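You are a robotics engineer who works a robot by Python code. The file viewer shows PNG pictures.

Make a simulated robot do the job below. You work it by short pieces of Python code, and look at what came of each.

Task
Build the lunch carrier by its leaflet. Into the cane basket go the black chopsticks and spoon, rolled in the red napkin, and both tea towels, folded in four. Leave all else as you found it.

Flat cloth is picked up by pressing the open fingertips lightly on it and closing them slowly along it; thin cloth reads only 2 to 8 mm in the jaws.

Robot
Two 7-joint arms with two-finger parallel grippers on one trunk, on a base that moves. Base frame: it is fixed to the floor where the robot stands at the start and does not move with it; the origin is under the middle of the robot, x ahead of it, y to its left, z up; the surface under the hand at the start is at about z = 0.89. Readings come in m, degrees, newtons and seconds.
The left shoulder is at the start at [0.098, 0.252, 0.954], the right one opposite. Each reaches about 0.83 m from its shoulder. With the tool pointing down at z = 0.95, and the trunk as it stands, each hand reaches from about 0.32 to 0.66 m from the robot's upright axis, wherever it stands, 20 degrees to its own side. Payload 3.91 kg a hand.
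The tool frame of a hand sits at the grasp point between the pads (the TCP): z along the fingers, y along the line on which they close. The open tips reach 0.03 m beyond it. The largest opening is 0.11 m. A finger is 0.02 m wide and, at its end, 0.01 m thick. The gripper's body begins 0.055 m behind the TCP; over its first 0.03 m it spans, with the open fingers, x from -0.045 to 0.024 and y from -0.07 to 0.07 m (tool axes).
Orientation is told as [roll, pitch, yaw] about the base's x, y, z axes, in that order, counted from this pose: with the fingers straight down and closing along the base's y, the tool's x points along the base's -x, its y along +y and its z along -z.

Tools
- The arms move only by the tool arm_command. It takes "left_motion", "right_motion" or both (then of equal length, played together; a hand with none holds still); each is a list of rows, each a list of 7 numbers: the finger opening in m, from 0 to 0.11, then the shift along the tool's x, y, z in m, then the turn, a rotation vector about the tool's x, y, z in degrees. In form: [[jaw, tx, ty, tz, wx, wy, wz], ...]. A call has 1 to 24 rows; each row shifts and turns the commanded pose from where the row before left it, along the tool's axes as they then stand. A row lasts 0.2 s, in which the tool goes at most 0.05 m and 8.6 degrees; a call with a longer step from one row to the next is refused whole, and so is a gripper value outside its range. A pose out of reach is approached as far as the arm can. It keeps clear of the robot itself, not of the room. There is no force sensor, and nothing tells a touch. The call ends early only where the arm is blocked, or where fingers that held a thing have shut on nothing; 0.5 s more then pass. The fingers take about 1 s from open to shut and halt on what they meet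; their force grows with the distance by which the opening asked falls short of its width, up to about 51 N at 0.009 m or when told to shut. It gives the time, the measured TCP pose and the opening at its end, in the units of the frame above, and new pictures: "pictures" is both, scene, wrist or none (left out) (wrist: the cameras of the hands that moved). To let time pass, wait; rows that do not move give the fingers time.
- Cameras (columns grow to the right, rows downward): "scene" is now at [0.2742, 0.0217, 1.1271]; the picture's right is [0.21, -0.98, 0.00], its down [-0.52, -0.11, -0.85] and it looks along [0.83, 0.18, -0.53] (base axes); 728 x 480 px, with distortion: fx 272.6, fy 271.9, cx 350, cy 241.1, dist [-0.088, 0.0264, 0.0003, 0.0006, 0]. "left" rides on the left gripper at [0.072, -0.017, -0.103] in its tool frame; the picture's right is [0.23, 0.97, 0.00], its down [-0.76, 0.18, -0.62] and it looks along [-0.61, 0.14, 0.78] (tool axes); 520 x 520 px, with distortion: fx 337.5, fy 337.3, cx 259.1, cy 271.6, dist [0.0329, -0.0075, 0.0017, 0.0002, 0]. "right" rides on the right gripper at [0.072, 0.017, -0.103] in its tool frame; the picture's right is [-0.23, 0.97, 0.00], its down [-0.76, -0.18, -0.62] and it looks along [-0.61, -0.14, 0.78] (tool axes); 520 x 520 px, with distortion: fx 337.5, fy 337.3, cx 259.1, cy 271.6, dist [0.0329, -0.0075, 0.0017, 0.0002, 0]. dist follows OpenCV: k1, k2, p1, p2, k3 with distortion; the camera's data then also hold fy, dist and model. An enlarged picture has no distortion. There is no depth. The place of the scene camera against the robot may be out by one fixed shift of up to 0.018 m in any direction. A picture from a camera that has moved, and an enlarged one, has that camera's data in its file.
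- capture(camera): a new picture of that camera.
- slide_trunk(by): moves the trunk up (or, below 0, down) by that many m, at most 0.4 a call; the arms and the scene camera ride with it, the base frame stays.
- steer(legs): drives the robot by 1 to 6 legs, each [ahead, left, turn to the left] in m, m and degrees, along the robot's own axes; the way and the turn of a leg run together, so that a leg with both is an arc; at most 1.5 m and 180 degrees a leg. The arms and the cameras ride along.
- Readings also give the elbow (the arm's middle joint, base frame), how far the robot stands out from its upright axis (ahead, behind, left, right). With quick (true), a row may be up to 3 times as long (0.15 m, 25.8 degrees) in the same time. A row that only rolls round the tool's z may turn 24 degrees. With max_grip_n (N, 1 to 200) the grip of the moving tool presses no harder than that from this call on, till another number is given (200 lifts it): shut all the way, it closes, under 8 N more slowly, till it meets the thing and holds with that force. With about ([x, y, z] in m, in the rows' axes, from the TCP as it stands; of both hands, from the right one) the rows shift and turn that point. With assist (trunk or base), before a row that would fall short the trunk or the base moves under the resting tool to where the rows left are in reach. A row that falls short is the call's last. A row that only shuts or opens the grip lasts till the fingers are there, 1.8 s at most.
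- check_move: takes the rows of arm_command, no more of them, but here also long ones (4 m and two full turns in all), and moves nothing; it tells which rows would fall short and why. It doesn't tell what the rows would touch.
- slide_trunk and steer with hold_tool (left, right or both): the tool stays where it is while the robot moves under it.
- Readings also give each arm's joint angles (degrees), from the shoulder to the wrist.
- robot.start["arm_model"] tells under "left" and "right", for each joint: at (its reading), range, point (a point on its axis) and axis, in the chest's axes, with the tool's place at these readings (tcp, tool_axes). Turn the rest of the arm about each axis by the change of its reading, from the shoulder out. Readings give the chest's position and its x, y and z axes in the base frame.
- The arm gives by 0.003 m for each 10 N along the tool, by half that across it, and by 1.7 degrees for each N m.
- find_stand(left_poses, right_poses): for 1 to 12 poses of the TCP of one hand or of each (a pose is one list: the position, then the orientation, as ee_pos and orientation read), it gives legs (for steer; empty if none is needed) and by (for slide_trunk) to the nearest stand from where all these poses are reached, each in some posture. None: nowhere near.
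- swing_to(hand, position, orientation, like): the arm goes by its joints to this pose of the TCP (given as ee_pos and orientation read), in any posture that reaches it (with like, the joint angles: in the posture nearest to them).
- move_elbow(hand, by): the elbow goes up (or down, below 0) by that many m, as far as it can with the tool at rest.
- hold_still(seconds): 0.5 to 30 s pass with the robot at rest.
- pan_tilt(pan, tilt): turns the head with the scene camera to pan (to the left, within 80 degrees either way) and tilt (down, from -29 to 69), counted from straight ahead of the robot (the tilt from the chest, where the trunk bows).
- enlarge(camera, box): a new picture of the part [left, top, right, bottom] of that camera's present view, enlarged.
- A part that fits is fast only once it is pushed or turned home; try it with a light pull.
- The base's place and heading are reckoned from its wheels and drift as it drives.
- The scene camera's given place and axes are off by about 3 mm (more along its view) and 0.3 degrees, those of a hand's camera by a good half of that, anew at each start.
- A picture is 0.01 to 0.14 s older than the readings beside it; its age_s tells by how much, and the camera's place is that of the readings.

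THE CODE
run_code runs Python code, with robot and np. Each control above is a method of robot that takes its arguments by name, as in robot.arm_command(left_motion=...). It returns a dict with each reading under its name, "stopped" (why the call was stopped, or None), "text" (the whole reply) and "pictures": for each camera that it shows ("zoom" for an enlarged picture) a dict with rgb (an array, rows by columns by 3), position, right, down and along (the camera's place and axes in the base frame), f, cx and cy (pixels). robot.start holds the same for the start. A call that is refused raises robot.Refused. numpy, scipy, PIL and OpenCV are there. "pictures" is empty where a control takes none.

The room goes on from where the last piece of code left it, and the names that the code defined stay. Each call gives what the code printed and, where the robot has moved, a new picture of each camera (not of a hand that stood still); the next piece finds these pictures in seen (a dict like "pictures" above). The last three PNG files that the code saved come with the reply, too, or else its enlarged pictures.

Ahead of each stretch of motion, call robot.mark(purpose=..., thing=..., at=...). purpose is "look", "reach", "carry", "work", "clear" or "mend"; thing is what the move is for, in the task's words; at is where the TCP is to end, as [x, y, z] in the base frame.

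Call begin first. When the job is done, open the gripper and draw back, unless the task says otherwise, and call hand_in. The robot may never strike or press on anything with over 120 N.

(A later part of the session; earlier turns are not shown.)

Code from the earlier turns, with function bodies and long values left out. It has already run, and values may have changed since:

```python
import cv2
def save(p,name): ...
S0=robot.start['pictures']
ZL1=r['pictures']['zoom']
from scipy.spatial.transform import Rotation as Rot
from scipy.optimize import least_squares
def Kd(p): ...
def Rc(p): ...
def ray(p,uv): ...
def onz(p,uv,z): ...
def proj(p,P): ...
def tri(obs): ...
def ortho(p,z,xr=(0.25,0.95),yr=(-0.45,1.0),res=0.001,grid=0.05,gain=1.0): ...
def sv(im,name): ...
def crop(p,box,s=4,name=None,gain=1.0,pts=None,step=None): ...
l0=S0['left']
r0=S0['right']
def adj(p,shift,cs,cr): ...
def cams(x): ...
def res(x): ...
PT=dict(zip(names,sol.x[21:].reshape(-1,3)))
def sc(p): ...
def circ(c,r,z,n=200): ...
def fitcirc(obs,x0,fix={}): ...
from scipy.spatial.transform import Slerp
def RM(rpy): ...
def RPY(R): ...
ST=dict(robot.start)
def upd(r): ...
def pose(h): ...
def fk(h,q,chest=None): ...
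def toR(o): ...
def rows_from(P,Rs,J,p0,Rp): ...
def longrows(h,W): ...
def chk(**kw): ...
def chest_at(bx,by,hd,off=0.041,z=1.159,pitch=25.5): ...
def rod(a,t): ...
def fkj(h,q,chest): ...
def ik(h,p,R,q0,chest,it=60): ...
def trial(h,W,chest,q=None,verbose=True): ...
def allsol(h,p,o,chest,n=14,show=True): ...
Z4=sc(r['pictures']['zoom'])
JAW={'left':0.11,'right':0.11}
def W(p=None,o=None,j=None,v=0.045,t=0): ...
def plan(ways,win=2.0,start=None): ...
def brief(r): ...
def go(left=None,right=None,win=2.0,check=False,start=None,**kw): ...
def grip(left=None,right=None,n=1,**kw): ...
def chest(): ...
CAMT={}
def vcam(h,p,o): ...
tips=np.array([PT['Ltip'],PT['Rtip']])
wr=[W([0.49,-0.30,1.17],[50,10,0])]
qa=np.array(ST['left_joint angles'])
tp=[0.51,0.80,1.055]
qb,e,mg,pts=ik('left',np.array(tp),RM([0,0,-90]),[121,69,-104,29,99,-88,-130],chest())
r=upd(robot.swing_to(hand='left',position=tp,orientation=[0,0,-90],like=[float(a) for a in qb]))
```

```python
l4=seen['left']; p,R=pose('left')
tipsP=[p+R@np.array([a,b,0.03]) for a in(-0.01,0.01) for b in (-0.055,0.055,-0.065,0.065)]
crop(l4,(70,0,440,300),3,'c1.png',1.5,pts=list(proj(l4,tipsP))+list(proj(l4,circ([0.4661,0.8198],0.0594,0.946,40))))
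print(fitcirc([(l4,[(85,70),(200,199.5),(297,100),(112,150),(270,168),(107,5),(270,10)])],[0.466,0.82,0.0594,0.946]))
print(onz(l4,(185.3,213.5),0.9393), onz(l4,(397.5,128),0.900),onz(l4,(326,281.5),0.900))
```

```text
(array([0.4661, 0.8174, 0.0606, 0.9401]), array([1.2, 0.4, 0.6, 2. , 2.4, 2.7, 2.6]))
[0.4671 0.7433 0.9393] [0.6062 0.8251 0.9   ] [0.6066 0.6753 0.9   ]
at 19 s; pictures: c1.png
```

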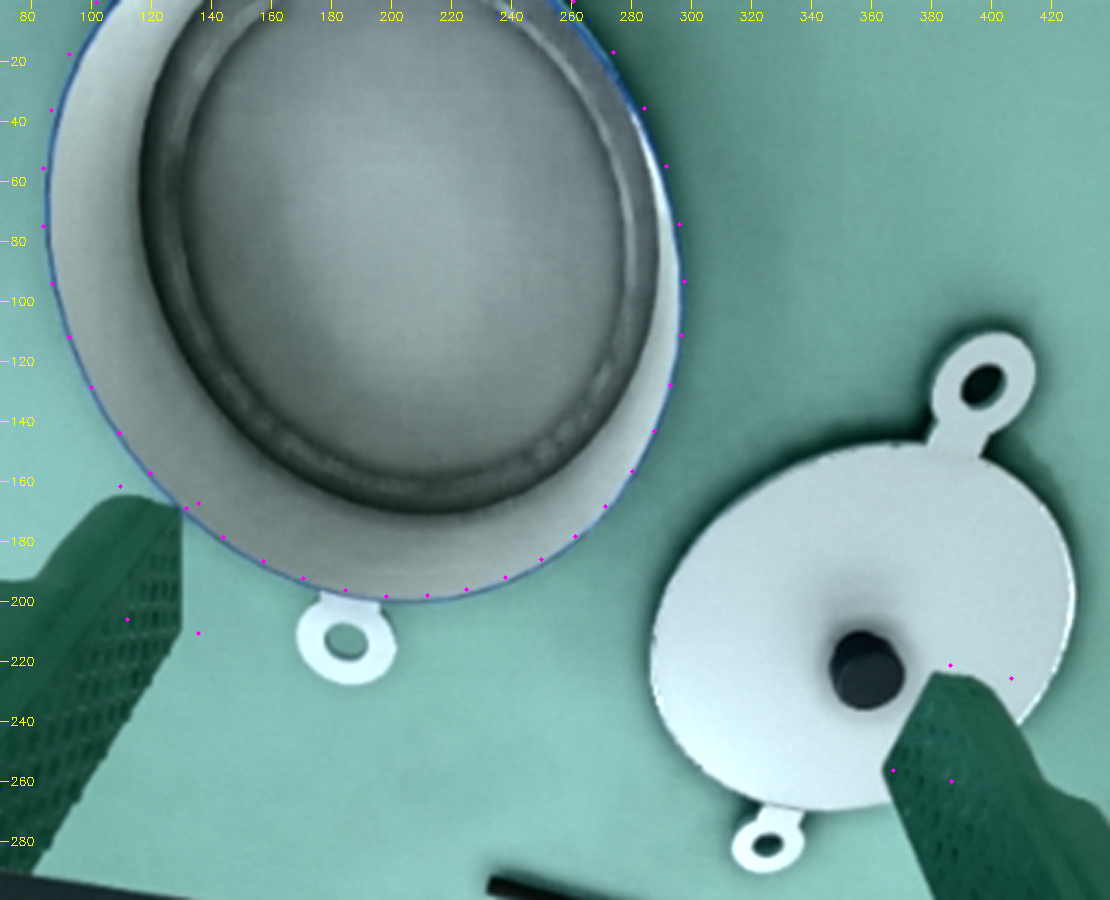

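```python
g=[0.5258,0.820,0.945]
w=[W([g[0],g[1],1.0],[0,0,-89.2],0.035,v=0.03,t=4),W(g,v=0.02)]
go(left=w,check=True)
robot.mark(purpose='reach',thing='blue tin',at=g)
r=go(left=w,pictures='wrist')
save(r['pictures']['left'],'c1.png')
r=grip(left=0)
```

```text
9 rows; every row is in reach
t 21.7 stopped None
 left [0.5255, 0.8195, 0.9448] [0.0, -0.4, -89.2] gap 0.0348 q [112, 66, -89, 21, 92, -88, -134]
 right [0.4905, -0.2999, 1.1701] [50.0, 10.1, -0.2] gap 0.11 q [113, 81, -64, 104, -36, 93, -138] left joints allow a turn about the tool's z of: [40.0, -300.0]
t 22.4 stopped None
 left [0.5254, 0.8191, 0.945] [0.0, 0.0, -89.1] gap 0.004 q [112, 67, -89, 24, 92, -88, -133]
 right [0.4905, -0.3, 1.17] [50.0, 10.1, -0.2] gap 0.11 q [113, 81, -64, 104, -36, 93, -138] left joints allow a turn about the tool's z of: [40.0, -300.0]
at 22 s; pictures: scene, left, c1.png
```

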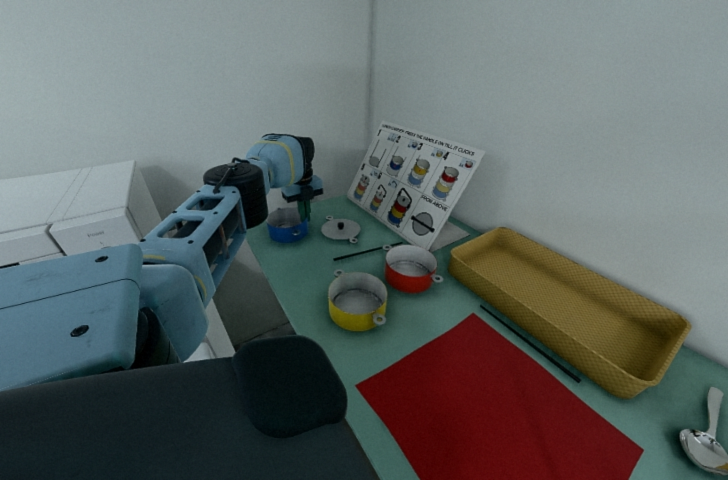

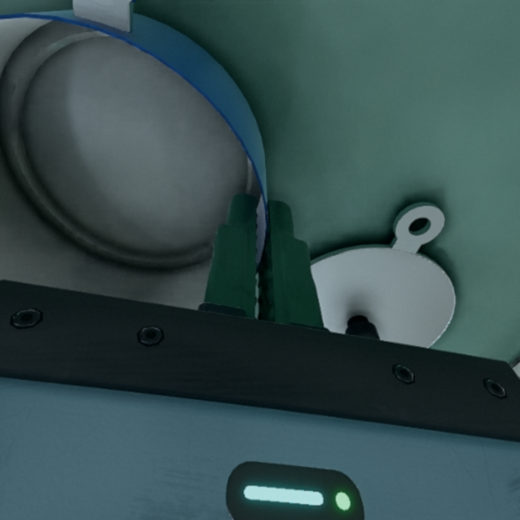

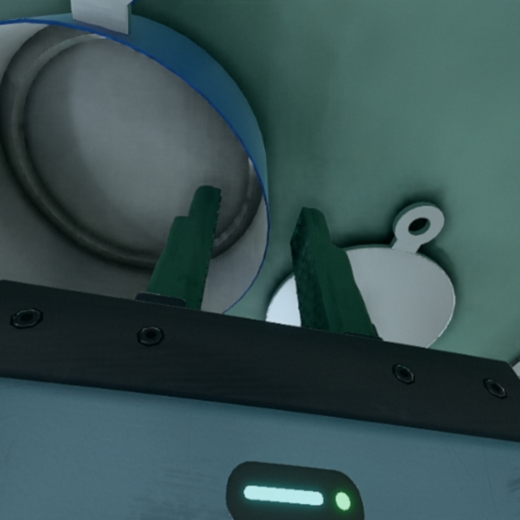

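```python
robot.mark(purpose='look',thing='lunch carrier frame',at=[0.5254,0.8191,0.945])
r=upd(robot.pan_tilt(pan=-15,tilt=48)); s5=sc(r['pictures']['scene']); print(r['head pan, tilt'],s5['position'])
def zoomat(cam,P,half=40,cal=True,name=None,base=None,gain=1.3):
    base=base or robot.capture(camera=cam)['pictures'][cam]
    b=sc(base) if cam=='scene' else base
    u,v=proj(b,P)[0]; H,Wd=base['rgb'].shape[:2]; hw=half*Wd/H
    u=np.clip(u,hw,Wd-hw); v=np.clip(v,half,H-half)
    z=robot.enlarge(camera=cam,box=[int(u-hw),int(v-half),int(u+hw),int(v+half)])['pictures']['zoom']
    z=sc(z) if cam=='scene' else z
    if name: sv(np.clip(z['rgb']*gain,0,255).astype(np.uint8),name)
    return z
def tile(zs,name,gain=1.3,pts=None,cols=None,sz=None):
    ims=[]
    for i,z in enumerate(zs):
        im=np.clip(z['rgb']*float(gain),0,255).astype(np.uint8).copy()
        if pts is not None:
            for u,v in proj(z,pts):
                if abs(u)<5000: cv2.drawMarker(im,(int(round(u)),int(round(v))),(255,0,255),cv2.MARKER_CROSS,7,1)
        for u in range(0,im.shape[1],50): cv2.line(im,(u,0),(u,6),(255,255,0),1); cv2.putText(im,str(u),(u-10,18),0,0.35,(255,255,0),1)
        for v in range(50,im.shape[0],50): cv2.line(im,(0,v),(6,v),(255,255,0),1); cv2.putText(im,str(v),(8,v+4),0,0.35,(255,255,0),1)
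        ims.append(im)
    h=max(i.shape[0] for i in ims); sv(np.hstack([np.pad(i,((0,h-i.shape[0]),(0,0),(0,0))) for i in ims]),name)
mid=tips.mean(0)
za=zoomat('scene',mid,60); zb=zoomat('right',mid,65)
tile([za],'c1.png',pts=tips); tile([zb],'c2.png',1.0,pts=tips); print(proj(za,tips),proj(zb,tips))
```

```text
[-14.9, 48.0] [0.3088 0.0156 1.3249]
[[111.4209 262.0488]
 [599.4282 219.4766]] [[422.9335 201.0256]
 [ 48.8158 343.3387]]
at 24 s; pictures: scene, c1.png, c2.png
```

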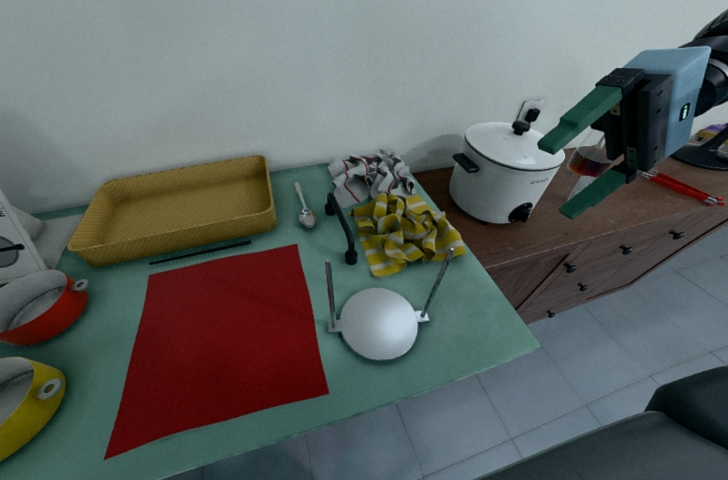

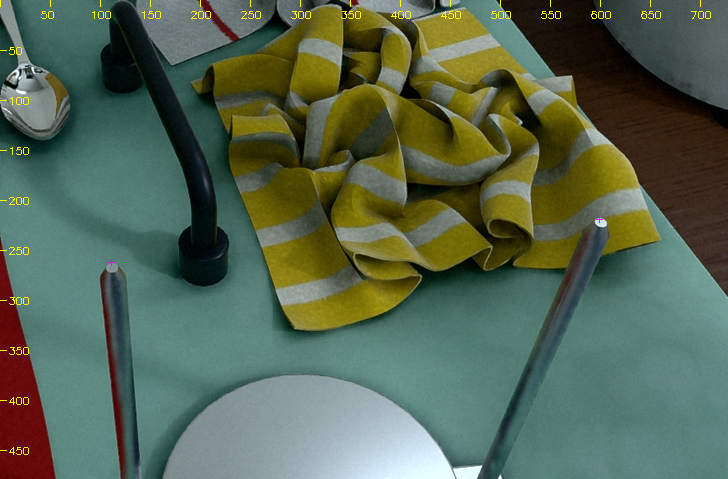

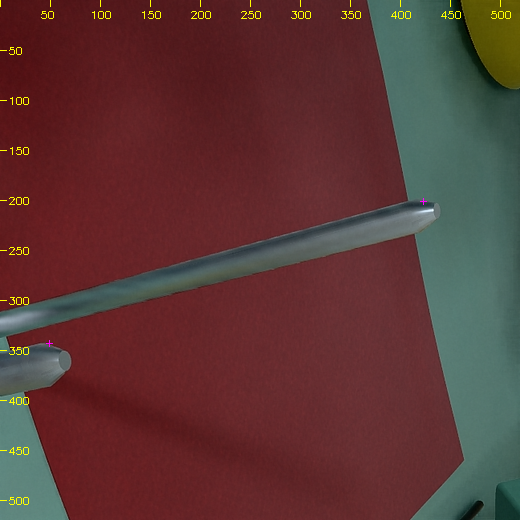

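```python
TL=tri([(za,(111.5,267.5)),(zb,(436.5,210.5))]); TR=tri([(za,(600.5,222)),(zb,(64,361))]); print(TL,TR)
print(onz(za,(111.5,267.5),1.074),onz(za,(600.5,222),1.074))
zs_=zoomat('scene',[0.85,-0.9,0.8],70,name='c1.png')
h1=[0.552,-0.0955,1.098]
w=[W([0.52,0.805,1.0],v=0.03),W([0.53,0.6,1.10]),W([0.55,0.15,1.16],[0,0,-98]),W([h1[0],h1[1],1.16]),W(h1,v=0.02)]
go(left=w,check=True)
```

```text
(array([ 0.5068, -0.0103,  1.0745]), [0.0029, 0.0029]) (array([ 0.4855, -0.1615,  1.0743]), [0.0026, 0.0026])
[ 0.5035 -0.0106  1.074 ] [ 0.4827 -0.1614  1.074 ]
28 rows; every row is in reach
at 24 s; pictures: scene, c1.png
```

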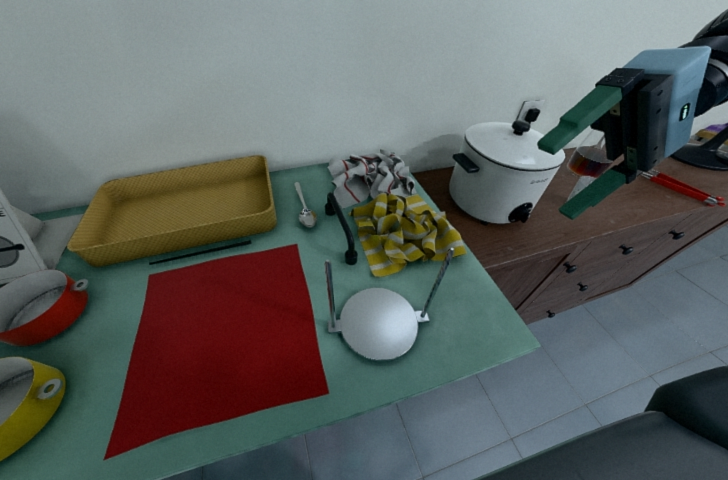

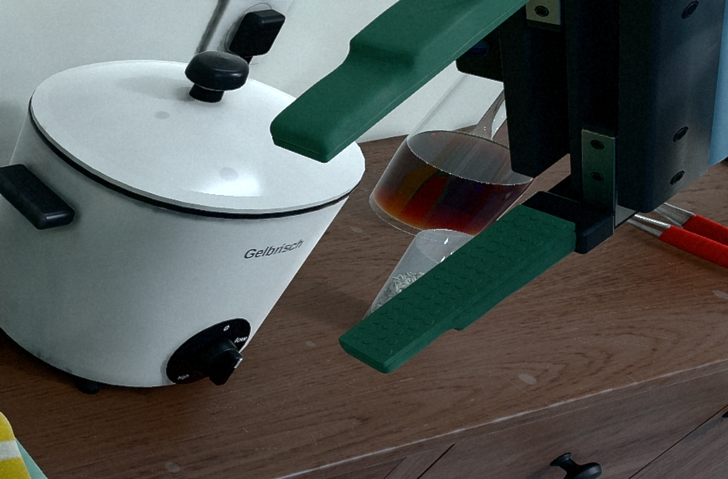

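```python
robot.mark(purpose='carry',thing='blue tin',at=h1)
w=[W([0.52,0.805,0.99],v=0.04),W([0.53,0.6,1.10],v=0.049),W([0.55,0.15,1.155],[0,0,-98],v=0.049),W([h1[0],h1[1],1.155],v=0.049)]
r=go(left=w)
if not r['stopped']:
    r=go(left=[W(h1,[0,0,-98],v=0.025)])
    za2=zoomat('scene',mid,60); zb2=zoomat('right',mid,75)
    tile([za2],'c1.png',pts=[onz(za,(111.5,267.5),1.074),onz(za,(600.5,222),1.074)]); tile([zb2],'c2.png',1.0,pts=[onz(zb,(436.5,210.5),1.074),onz(zb,(64,361),1.074)])
```

```text
t 29.2 stopped None
 left [0.5492, -0.0868, 1.1568] [0.5, 0.0, -98.0] gap 0.0039 q [139, -10, -86, 65, 111, -99, -20]
 right [0.4906, -0.2993, 1.1701] [50.0, 10.0, -0.2] gap 0.11 q [113, 81, -64, 104, -36, 93, -138] left hand out of reach, approached as far as the arm can: row 23 (row 23: the arm would meet the robot's body; short by 0.008 m and 0.0 degrees) left joints allow a turn about the tool's z of: [150.0, 0.0]
t 30.6 stopped None
 left [0.5519, -0.0953, 1.0979] [-0.2, 0.1, -98.1] gap 0.0039 q [133, -11, -89, 68, 108, -94, -18]
 right [0.4905, -0.2997, 1.1697] [50.0, 10.1, -0.2] gap 0.11 q [113, 81, -64, 104, -36, 93, -139] left joints allow a turn about the tool's z of: [150.0, -60.0]
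at 31 s; pictures: scene, left, c1.png, c2.png
```

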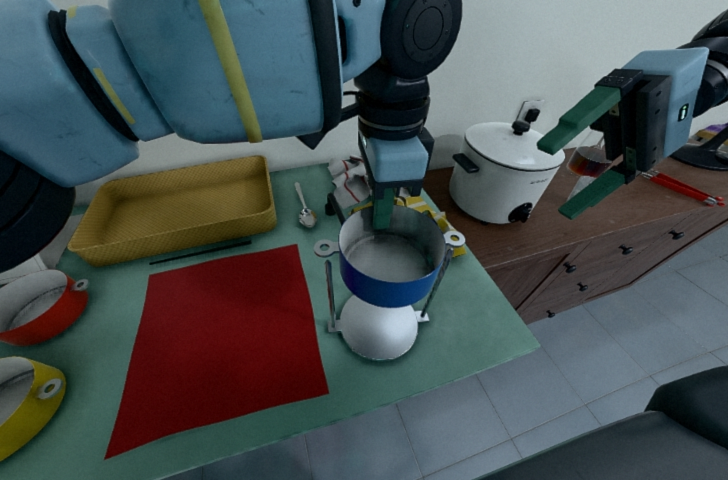

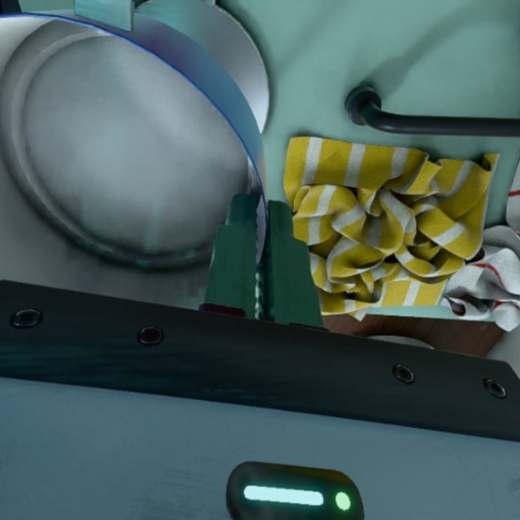

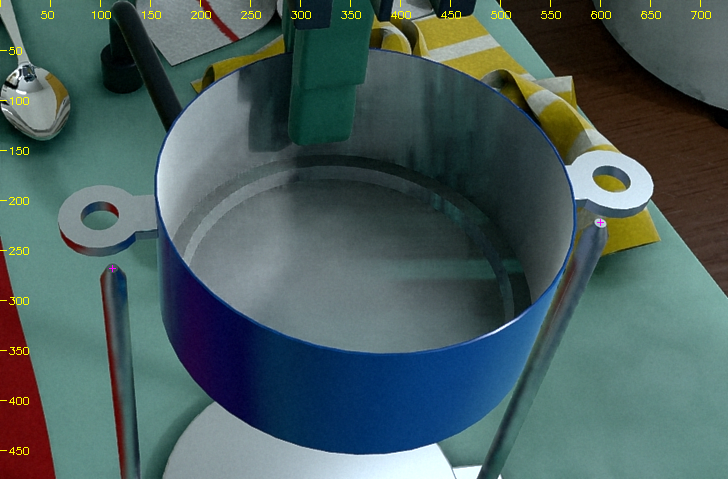

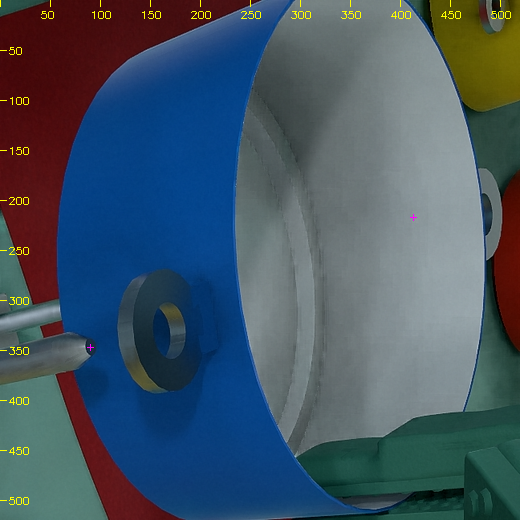

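```python
def offs(za2,zb2,eL,eR,tL,tR):
    EL=tri([(za2,eL[0]),(zb2,eL[1])]); ER=tri([(za2,eR[0]),(zb2,eR[1])])
    print('ears',EL,ER,np.linalg.norm(EL[0]-ER[0])); dL=tL-EL[0]; dR=tR-ER[0]; print('tip-ear',dL,dR)
    a=lambda v:np.degrees(np.arctan2(v[1],v[0]))
    print('yaw corr',a(tL-tR)-a(EL[0]-ER[0]),'shift',(dL+dR)/2); return (dL+dR)/2,a(tL-tR)-a(EL[0]-ER[0]),(EL[0]+ER[0])/2
d,dy,cen=offs(za2,zb2,[(99.5,214),(481,213)],[(611,178.5),(168.5,330.5)],TL[0],TR[0])
```

```text
ears (array([ 0.511 , -0.0089,  1.0941]), [0.0023, 0.0023]) (array([ 0.4861, -0.1592,  1.0946]), [0.0025, 0.0025]) 0.15234943386832786
tip-ear [-0.0042 -0.0014 -0.0196] [-0.0006 -0.0023 -0.0203]
yaw corr 1.3880141679138518 shift [-0.0024 -0.0018 -0.02  ]
at 31 s; pictures: none, as the robot has not moved
```

```python
def corrected(h,d,dy,cen):
    p,R=pose(h); Rz=Rot.from_euler('z',dy,degrees=True).as_matrix()
    pn=cen+np.r_[d[:2],0]+Rz@(p-cen); yaw=RPY(R)[2]+dy; return pn,yaw
pn,yaw=corrected('left',d,dy,cen); print(pn,yaw)
robot.mark(purpose='carry',thing='blue tin',at=[pn[0],pn[1],0.953])
r=go(left=[W([pn[0],pn[1],1.091],[0,0,yaw],t=2),W([pn[0],pn[1],1.070],v=0.008)],win=1)
za2=zoomat('scene',mid,60); zb2=zoomat('right',mid,75); tile([za2,zb2],'c1.png')
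```

```text
[ 0.5498 -0.0959  1.0979] -96.71198583208616
t 32.1 stopped None
 left [0.5501, -0.0966, 1.0703] [0.0, 0.0, -96.6] gap 0.0039 q [131, -10, -90, 71, 106, -92, -15]
 right [0.4905, -0.2998, 1.1699] [50.0, 10.1, -0.2] gap 0.11 q [113, 81, -64, 104, -36, 93, -139] left joints allow a turn about the tool's z of: [150.0, -100.0]
at 32 s; pictures: scene, left, c1.png
```

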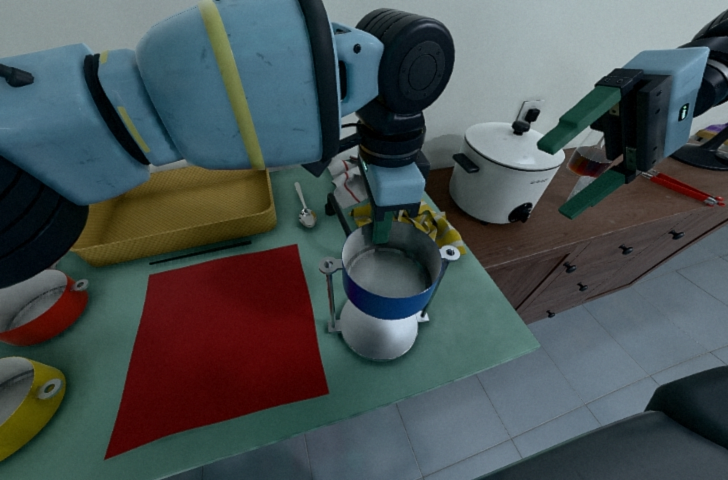

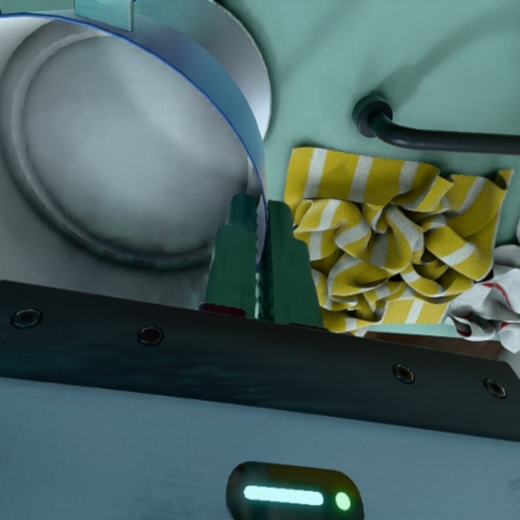

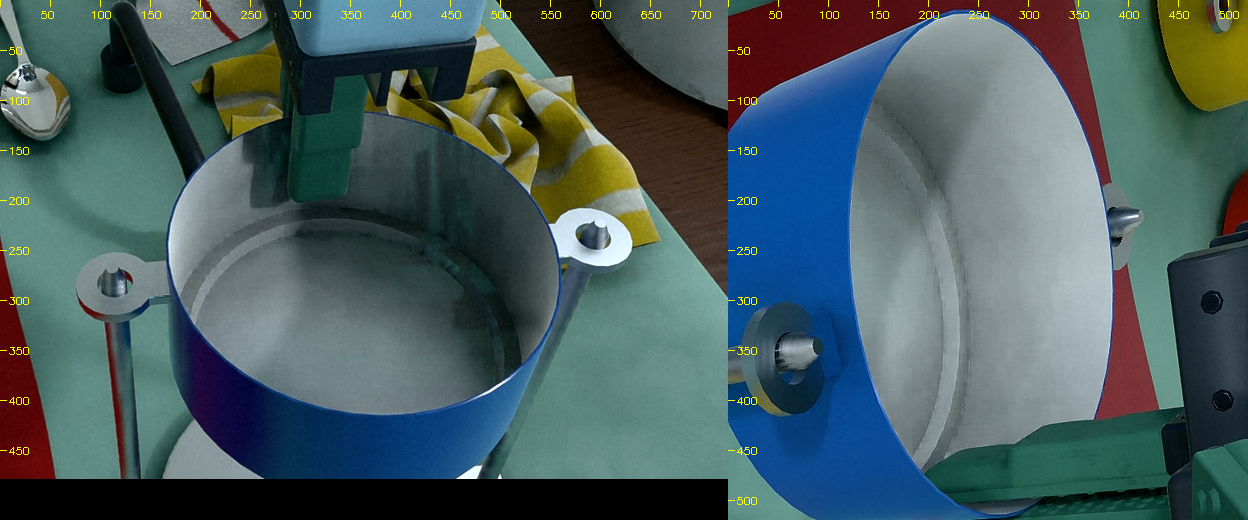

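```python
INS=(pn.copy(),yaw)
r=go(left=[W([pn[0],pn[1],0.975],[0,0,yaw],v=0.025),W([pn[0],pn[1],0.954],v=0.01)])
za2=zoomat('scene',[0.495,-0.086,0.95],60); zb2=zoomat('right',[0.495,-0.086,0.93],75); tile([za2,zb2],'c1.png')
print(onz(s5,(47,389),0.9393),onz(s5,(81,284),0.9393))
```

```text
t 33.9 stopped None
 left [0.5489, -0.096, 0.9533] [0.0, -0.1, -96.7] gap 0.0039 q [121, -10, -99, 75, 98, -82, -13]
 right [0.4906, -0.2997, 1.1698] [50.0, 10.1, -0.2] gap 0.11 q [113, 81, -64, 104, -36, 93, -138] left joints allow a turn about the tool's z of: [160.0, -180.0]
[0.488  0.3852 0.9393] [0.6644 0.4087 0.9393]
at 34 s; pictures: scene, left, c1.png
```

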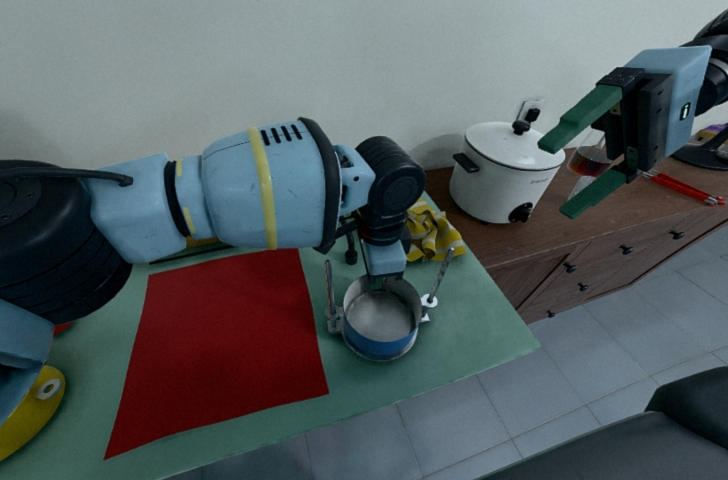

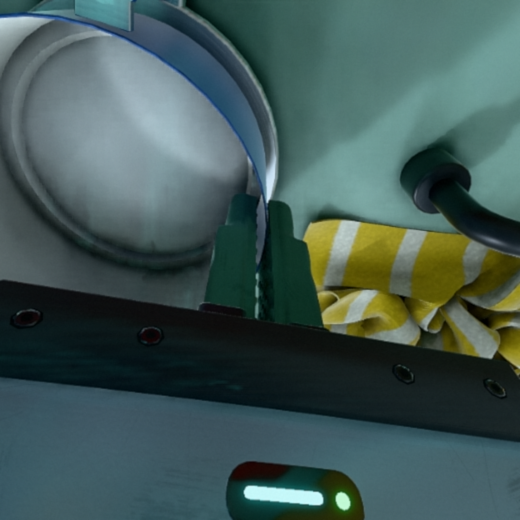

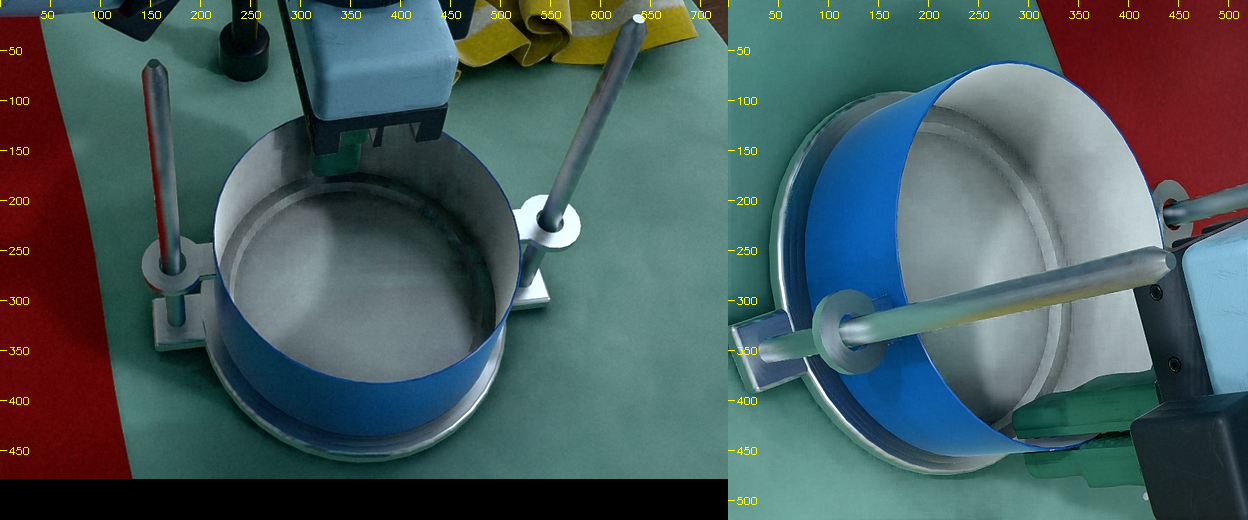

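```python
print(tri([(za2,(549,220)),(zb2,(123,329))]))
robot.mark(purpose='clear',thing='blue tin',at=[pn[0],pn[1],1.125])
r=grip(left=0.03)
g=[0.547,0.4608,0.945]
w=[W([pn[0],pn[1],1.125],v=0.045),W([0.548,0.08,1.13]),W([g[0],g[1],1.02],[0,0,-88.7]),W([g[0],g[1],0.995],v=0.025)]
go(left=w,check=True)
robot.mark(purpose='reach',thing='yellow tin',at=g)
r=go(left=w,pictures='wrist'); l5=r['pictures']['left']
crop(l5,(0,0,520,350),2,'c1.png',1.4,pts=list(proj(l5,circ([0.4882,0.4595],0.0594,0.946,40)))+list(proj(l5,[PT['yearR'],PT['yearL'],PT['rearL'],PT['rearR']])))
```

```text
(array([ 0.4862, -0.1623,  0.9463]), [0.0024, 0.0024])
t 34.7 stopped None
 left [0.5491, -0.0961, 0.9539] [0.0, -0.1, -96.7] gap 0.0298 q [121, -10, -99, 75, 98, -82, -13]
 right [0.4905, -0.2997, 1.1698] [50.0, 10.1, -0.2] gap 0.11 q [113, 81, -64, 104, -36, 93, -138] left joints allow a turn about the tool's z of: [160.0, -180.0]
20 rows; every row is in reach
t 39.1 stopped None
 left [0.5493, 0.4614, 0.9941] [0.1, -0.1, -88.7] gap 0.0298 q [121, 76, -92, 109, 93, -93, -55]
 right [0.4905, -0.2998, 1.1699] [50.0, 10.1, -0.2] gap 0.11 q [113, 81, -64, 104, -36, 93, -138] left joints allow a turn about the tool's z of: [110.0, -220.0]
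at 39 s; pictures: scene, left, c1.png
```

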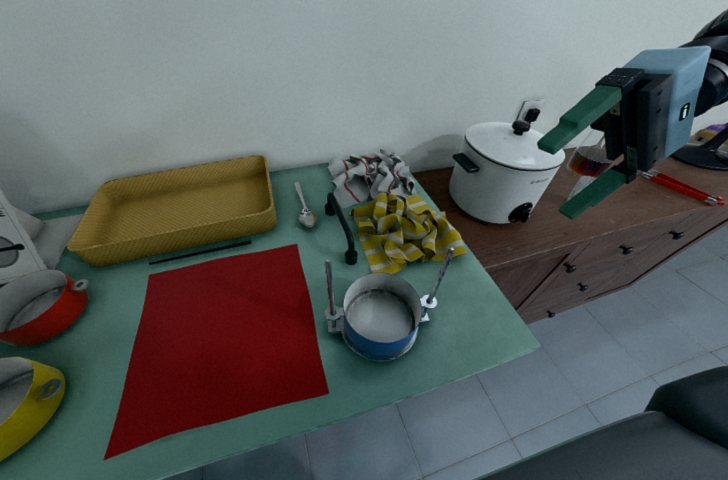

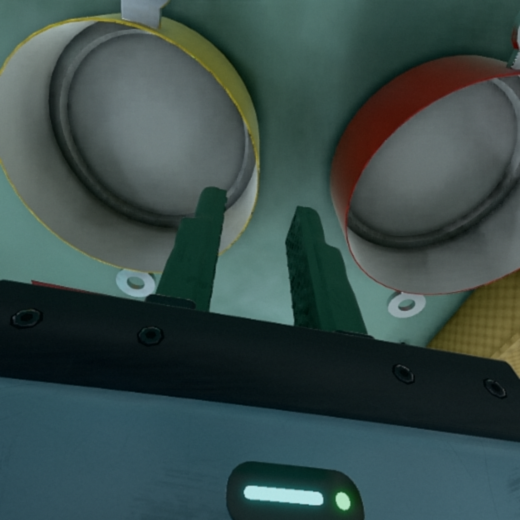

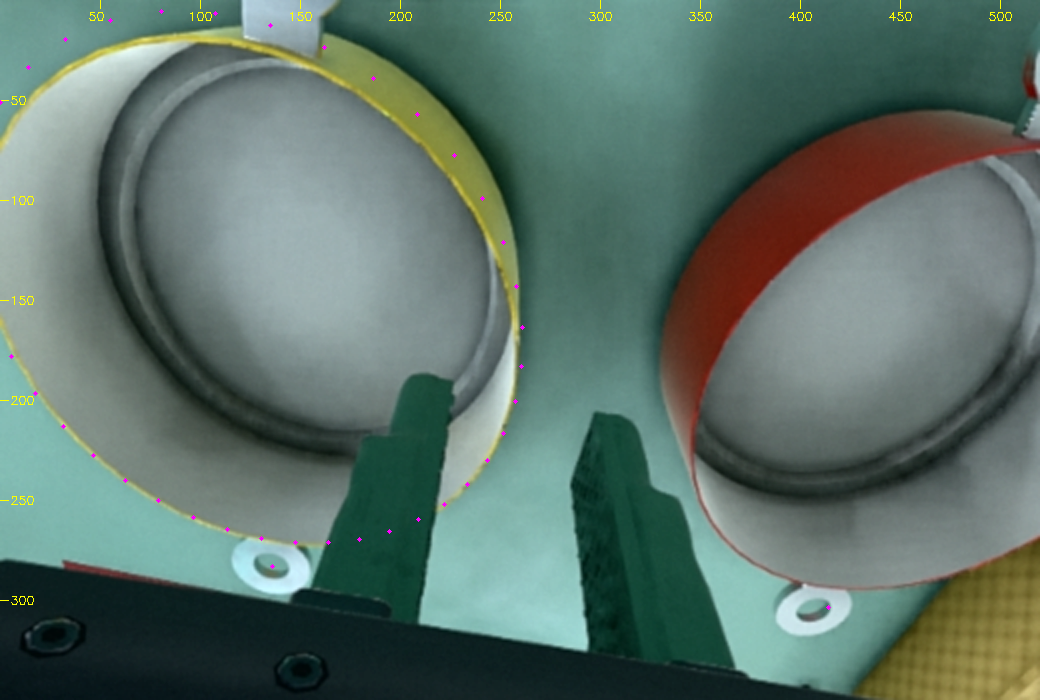

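```python
def fitc(p,pts,x0,r=0.0594):
    def f(x):
        P=np.array([onz(p,q,x[2]) for q in pts]); return (np.linalg.norm(P[:,:2]-x[:2],axis=1)-r)*1000
    s=least_squares(f,x0,x_scale=0.01); return s.x,s.fun.round(1)
cy_,f_=fitc(l5,[(0,72),(100,20.5),(160,32),(230,92),(258,170),(222,253),(150,271.5),(50,230),(0,158)],[0.488,0.459,0.946]); print(cy_,f_)
e=onz(l5,(135,282.5),cy_[2]-0.0067); print(e,np.degrees(np.arctan2(*(cy_-e)[[1,0]]))-90)
cr_,f_=fitc(l5,[(519,72),(450,88),(380,145),(347,230),(375,278),(440,293.5),(519,269)],[0.65,0.485,0.946]); print(cr_,f_)
e2=onz(l5,(406,304),cr_[2]-0.0067); print(e2,np.degrees(np.arctan2(*(cr_-e2)[[1,0]]))-90)
```

```text
[0.4881 0.4557 0.9425] [ 0.2 -0.7  0.5  0.1 -0.3  0.3 -0.4  0.2 -0.1]
[0.4885 0.3804 0.9358] 0.3249310011212003
[0.6514 0.4805 0.9431] [-0.7  0.7 -0.1  0.1 -0.3  0.   0.2]
[0.6622 0.4062 0.9364] 8.258245723531573
at 39 s; pictures: none, as the robot has not moved
```

```python
g=[0.548,0.457,0.9418]
robot.mark(purpose='reach',thing='yellow tin',at=g)
r=go(left=[W([g[0],g[1],0.98],[0,0,-89.2],v=0.02),W(g,v=0.02)],win=1)
r=grip(left=0,pictures='wrist'); save(r['pictures']['left'],'c2.png')
def to_frame(name,first,hz=1.096,xy=None,yaw=None,top=1.15):
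    xy=INS[0][:2] if xy is None else xy; yaw=INS[1] if yaw is None else yaw
    robot.mark(purpose='carry',thing=name,at=[xy[0],xy[1],hz])
    w=first+[W([xy[0],0.13,top],[0,0,yaw],v=0.049),W([xy[0],xy[1]+0.006,top-0.003],v=0.045),W([xy[0],xy[1],top-0.025],v=0.025),W([xy[0],xy[1],hz],v=0.02)]
    r=go(left=w)
    za2=zoomat('scene',mid,60); zb2=zoomat('right',mid,75); tile([za2,zb2],'c1.png',pts=None)
    return za2,zb2
if 0.002<r['left_finger_gap']<0.007:
    za2,zb2=to_frame('yellow tin',[W([g[0],g[1]-0.005,0.99],v=0.035)])
```

```text
t 40.3 stopped None
 left [0.5472, 0.4571, 0.9415] [-0.1, 0.0, -89.3] gap 0.0298 q [118, 75, -98, 110, 89, -85, -55]
 right [0.4905, -0.2997, 1.1699] [50.0, 10.1, -0.2] gap 0.11 q [113, 81, -64, 104, -36, 93, -138] left joints allow a turn about the tool's z of: [110.0, -220.0]
t 41.1 stopped None
 left [0.5471, 0.4571, 0.9423] [0.0, 0.0, -89.3] gap 0.004 q [119, 76, -98, 110, 89, -86, -55]
 right [0.4905, -0.2997, 1.1699] [50.0, 10.1, -0.2] gap 0.11 q [113, 81, -64, 104, -36, 93, -138] left joints allow a turn about the tool's z of: [110.0, -220.0]
t 45.1 stopped None
 left [0.5503, -0.0964, 1.0948] [0.0, 0.1, -96.7] gap 0.0039 q [133, -11, -90, 69, 108, -94, -16]
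 right [0.4905, -0.2997, 1.1699] [50.0, 10.1, -0.2] gap 0.11 q [113, 81, -64, 104, -36, 93, -139] left joints allow a turn about the tool's z of: [150.0, -60.0]
at 45 s; pictures: scene, left, c2.png, c1.png
```

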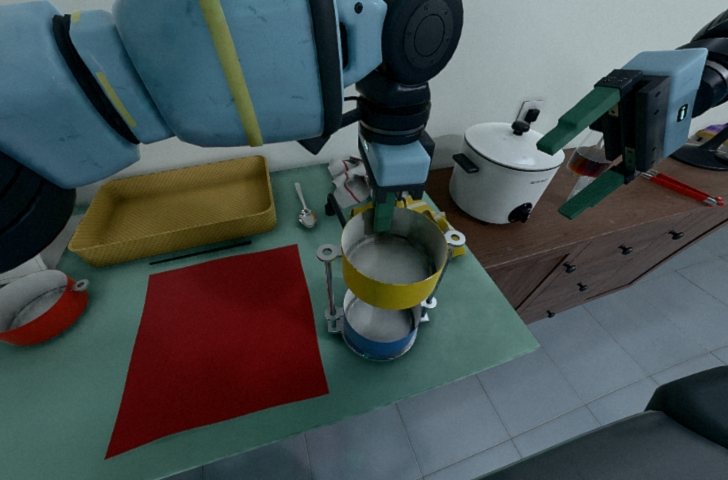

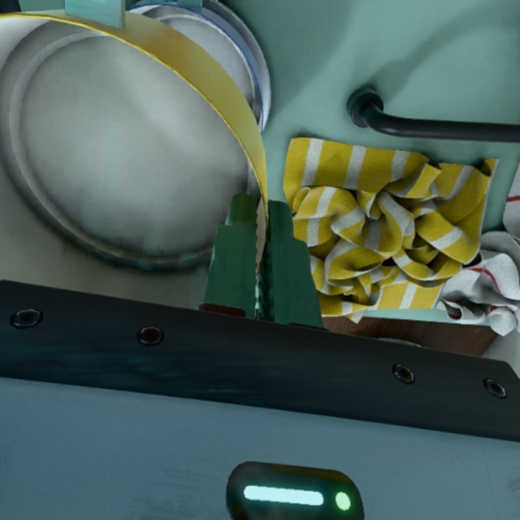

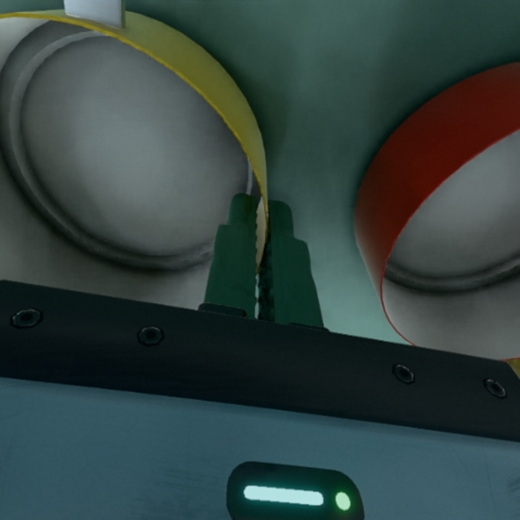

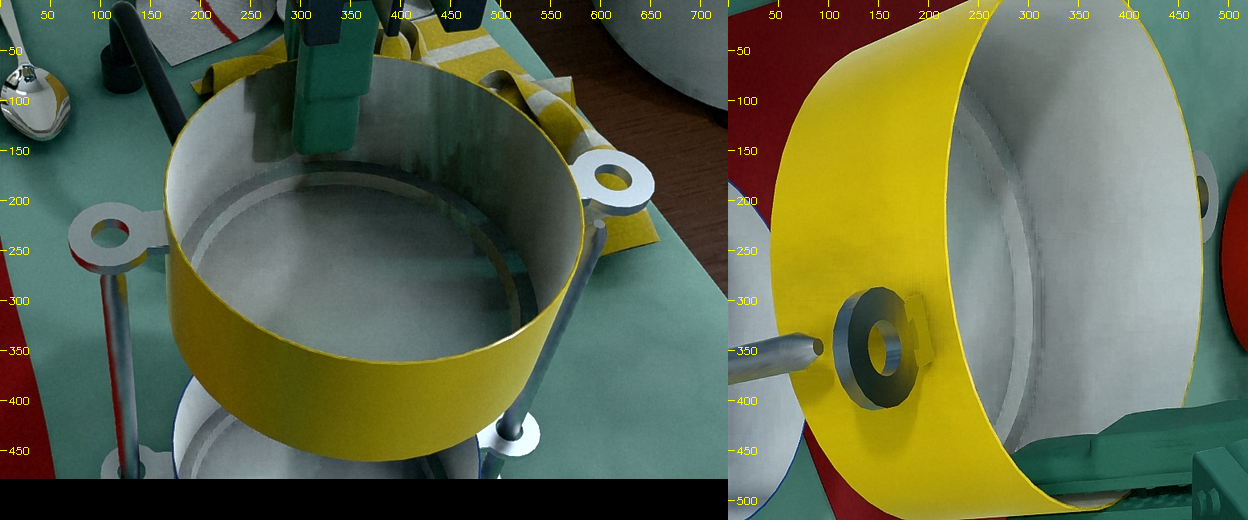

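```python
print(tri([(za2,(599.5,224)),(zb2,(817.5-728,347))]),TR)
d,dy,cen=offs(za2,zb2,[(110.5,232.5),(1198-728,196.5)],[(613,177.5),(884-728,347.5)],TL[0],TR[0])
def thread(name,d,dy,cen,zf,zmid=1.070):
    pn,yaw=corrected('left',d,dy,cen); print(pn,yaw)
    robot.mark(purpose='carry',thing=name,at=[pn[0],pn[1],zf])
    r=go(left=[W([pn[0],pn[1],pn[2]-0.004],[0,0,yaw],t=2),W([pn[0],pn[1],zmid],v=0.008)],win=1)
    za2=zoomat('scene',mid,60); zb2=zoomat('right',mid,75); tile([za2,zb2],'c1.png'); return pn,yaw
if np.linalg.norm(d[:2])<0.008 and abs(dy)<5: pn,yaw=thread('yellow tin',d,dy,cen,1.005)
```

```text
(array([ 0.4854, -0.1615,  1.0742]), [0.0028, 0.0028]) (array([ 0.4855, -0.1615,  1.0743]), [0.0026, 0.0026])
ears (array([ 0.5053, -0.0108,  1.0925]), [0.0026, 0.0026]) (array([ 0.4882, -0.162 ,  1.0925]), [0.0026, 0.0026]) 0.15216389190606291
tip-ear [ 0.0015  0.0005 -0.018 ] [-0.0027  0.0005 -0.0182]
yaw corr -1.566200191119492 shift [-0.0006  0.0005 -0.0181]
[ 0.5494 -0.0974  1.0948] -98.26620019111948
t 46.7 stopped None
 left [0.5487, -0.0976, 1.0705] [-0.1, 0.1, -98.1] gap 0.0039 q [131, -10, -90, 71, 106, -92, -17]
 right [0.4905, -0.2998, 1.1699] [50.0, 10.1, -0.2] gap 0.11 q [113, 81, -64, 104, -36, 93, -139] left joints allow a turn about the tool's z of: [150.0, -90.0]
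at 47 s; pictures: scene, left, c1.png
```

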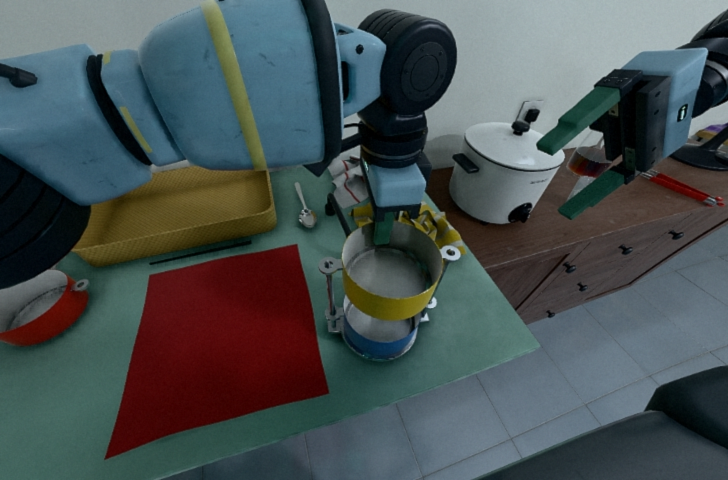

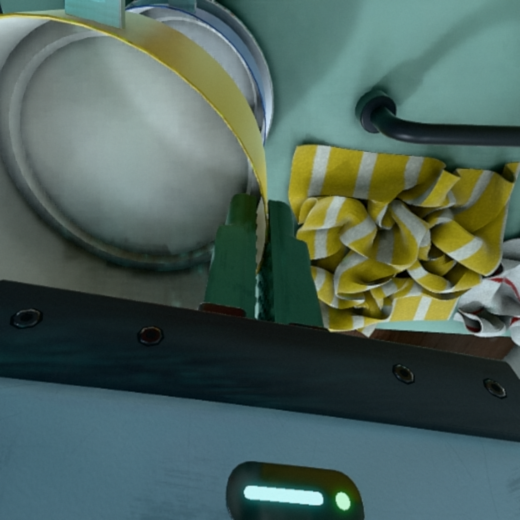

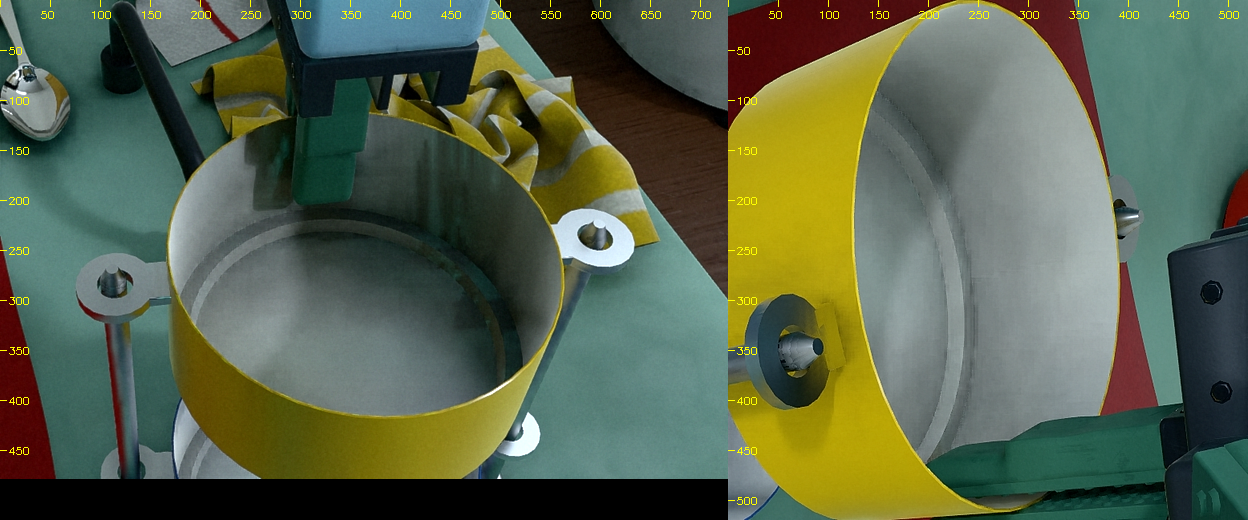

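```python
for zz in (0.890,0.893,0.896,0.899):
    print(zz,[round(np.linalg.norm(onz(Z4,q,zz)[:2]-np.array([0.466,0.82])),4) for q in [(290,460.5),(220,448),(370,444)]],[round(np.linalg.norm(onz(sc(ZL1),q,zz)[:2]-np.array([0.489,0.4596])),4) for q in [(437,397),(380,389),(500,383)]])
zf=1.004
r=go(left=[W([pn[0],pn[1],1.02],[0,0,yaw],v=0.02),W([pn[0],pn[1],zf],v=0.008)])
za2=zoomat('scene',[0.495,-0.086,0.98],60); zb2=zoomat('right',[0.495,-0.086,0.96],75); tile([za2,zb2],'c1.png')
```

```text
0.89 [np.float64(0.0521), np.float64(0.0548), np.float64(0.0536)] [np.float64(0.0498), np.float64(0.0524), np.float64(0.0518)]
0.893 [np.float64(0.0564), np.float64(0.0572), np.float64(0.0574)] [np.float64(0.0546), np.float64(0.056), np.float64(0.0549)]
0.896 [np.float64(0.0607), np.float64(0.06), np.float64(0.0613)] [np.float64(0.0594), np.float64(0.0598), np.float64(0.0583)]
0.899 [np.float64(0.065), np.float64(0.0629), np.float64(0.0652)] [np.float64(0.0642), np.float64(0.0638), np.float64(0.0619)]
t 48.4 stopped None
 left [0.5499, -0.0973, 1.0042] [0.0, 0.0, -98.6] gap 0.0039 q [126, -10, -95, 74, 102, -86, -16]
 right [0.4905, -0.2997, 1.1698] [50.0, 10.1, -0.2] gap 0.11 q [113, 81, -64, 104, -36, 93, -138] left joints allow a turn about the tool's z of: [150.0, -150.0]
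at 48 s; pictures: scene, left, c1.png
```

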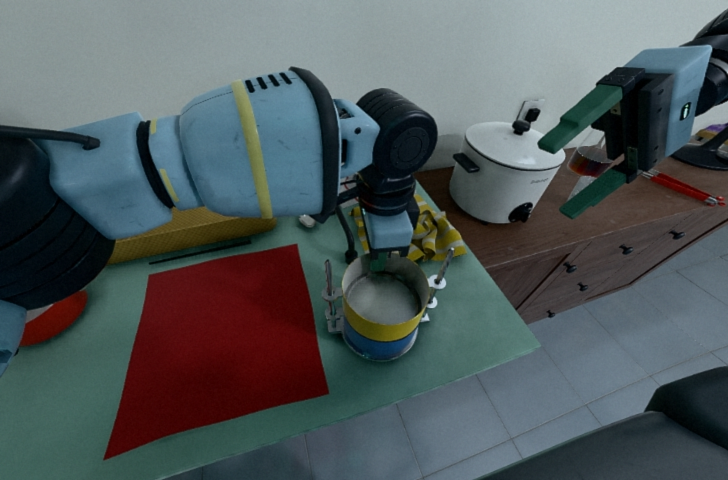

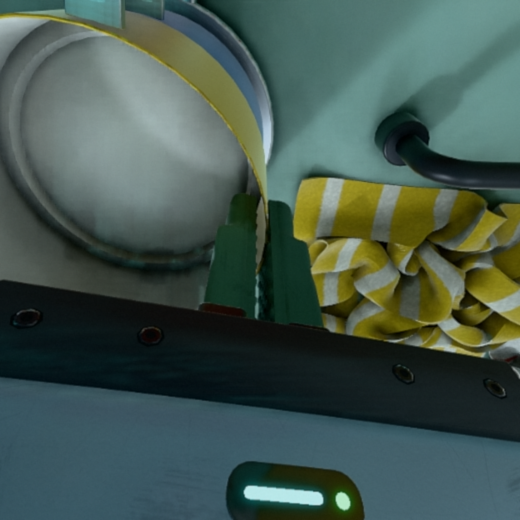

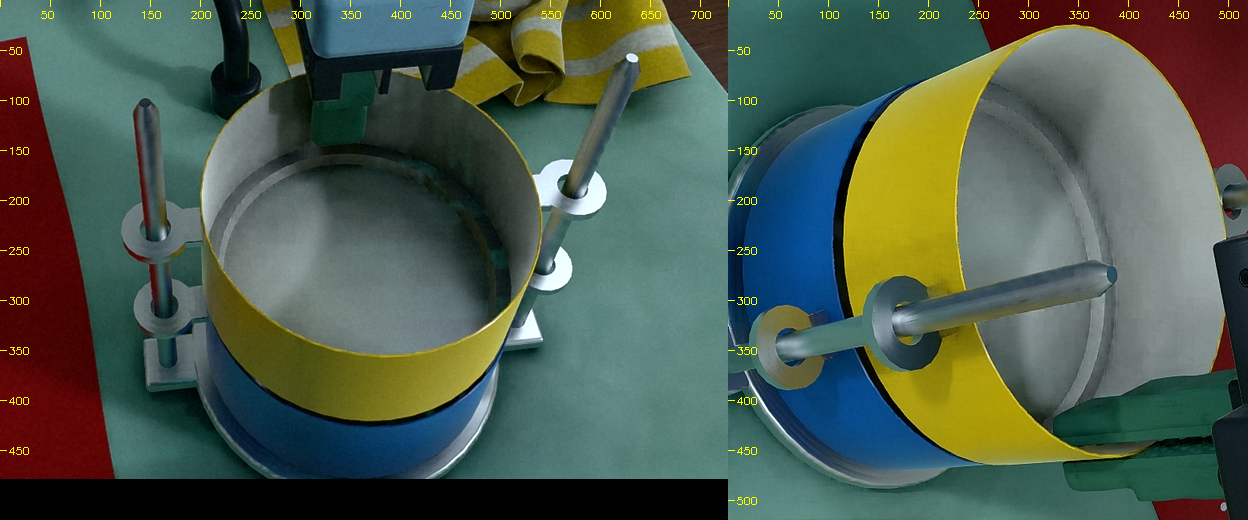

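```python
r=go(left=[W([pn[0],pn[1],1.0015],[0,0,yaw],v=0.008)],win=1)
robot.mark(purpose='clear',thing='yellow tin',at=[pn[0],pn[1],1.125])
r=grip(left=0.03)
g=[0.710,0.492,0.943]
w=[W([pn[0],pn[1],1.125],v=0.045),W([0.56,0.08,1.13]),W([g[0],g[1],1.02],[0,0,-80.3]),W([g[0],g[1],0.995],v=0.025)]
robot.mark(purpose='reach',thing='red tin',at=g)
r=go(left=w,pictures='wrist'); l5=r['pictures']['left']
crop(l5,(0,0,520,350),2,'c1.png',1.4,pts=list(proj(l5,circ(cr_[:2],0.0594,cr_[2],40)))+list(proj(l5,[e2])))
```

```text
t 49.1 stopped None
 left [0.5495, -0.0967, 1.0015] [0.0, -0.5, -98.1] gap 0.0039 q [125, -10, -95, 74, 102, -86, -15]
 right [0.4906, -0.2996, 1.1699] [50.0, 10.1, -0.2] gap 0.11 q [113, 81, -64, 104, -36, 93, -138] left joints allow a turn about the tool's z of: [150.0, -150.0]
t 49.9 stopped None
 left [0.5493, -0.0972, 1.0012] [0.1, 0.0, -98.1] gap 0.0298 q [126, -10, -96, 74, 102, -85, -15]
 right [0.4906, -0.2997, 1.1696] [50.0, 10.1, -0.2] gap 0.11 q [113, 81, -64, 104, -36, 93, -139] left joints allow a turn about the tool's z of: [150.0, -150.0]
t 54.3 stopped None
 left [0.7107, 0.492, 0.9927] [-0.4, -0.1, -80.4] gap 0.0298 q [121, 49, -96, 60, 94, -91, -69]
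 right [0.4904, -0.2997, 1.17] [50.0, 10.0, -0.2] gap 0.11 q [113, 81, -64, 104, -36, 93, -138] left joints allow a turn about the tool's z of: [100.0, -240.0]
at 54 s; pictures: scene, left, c1.png
```

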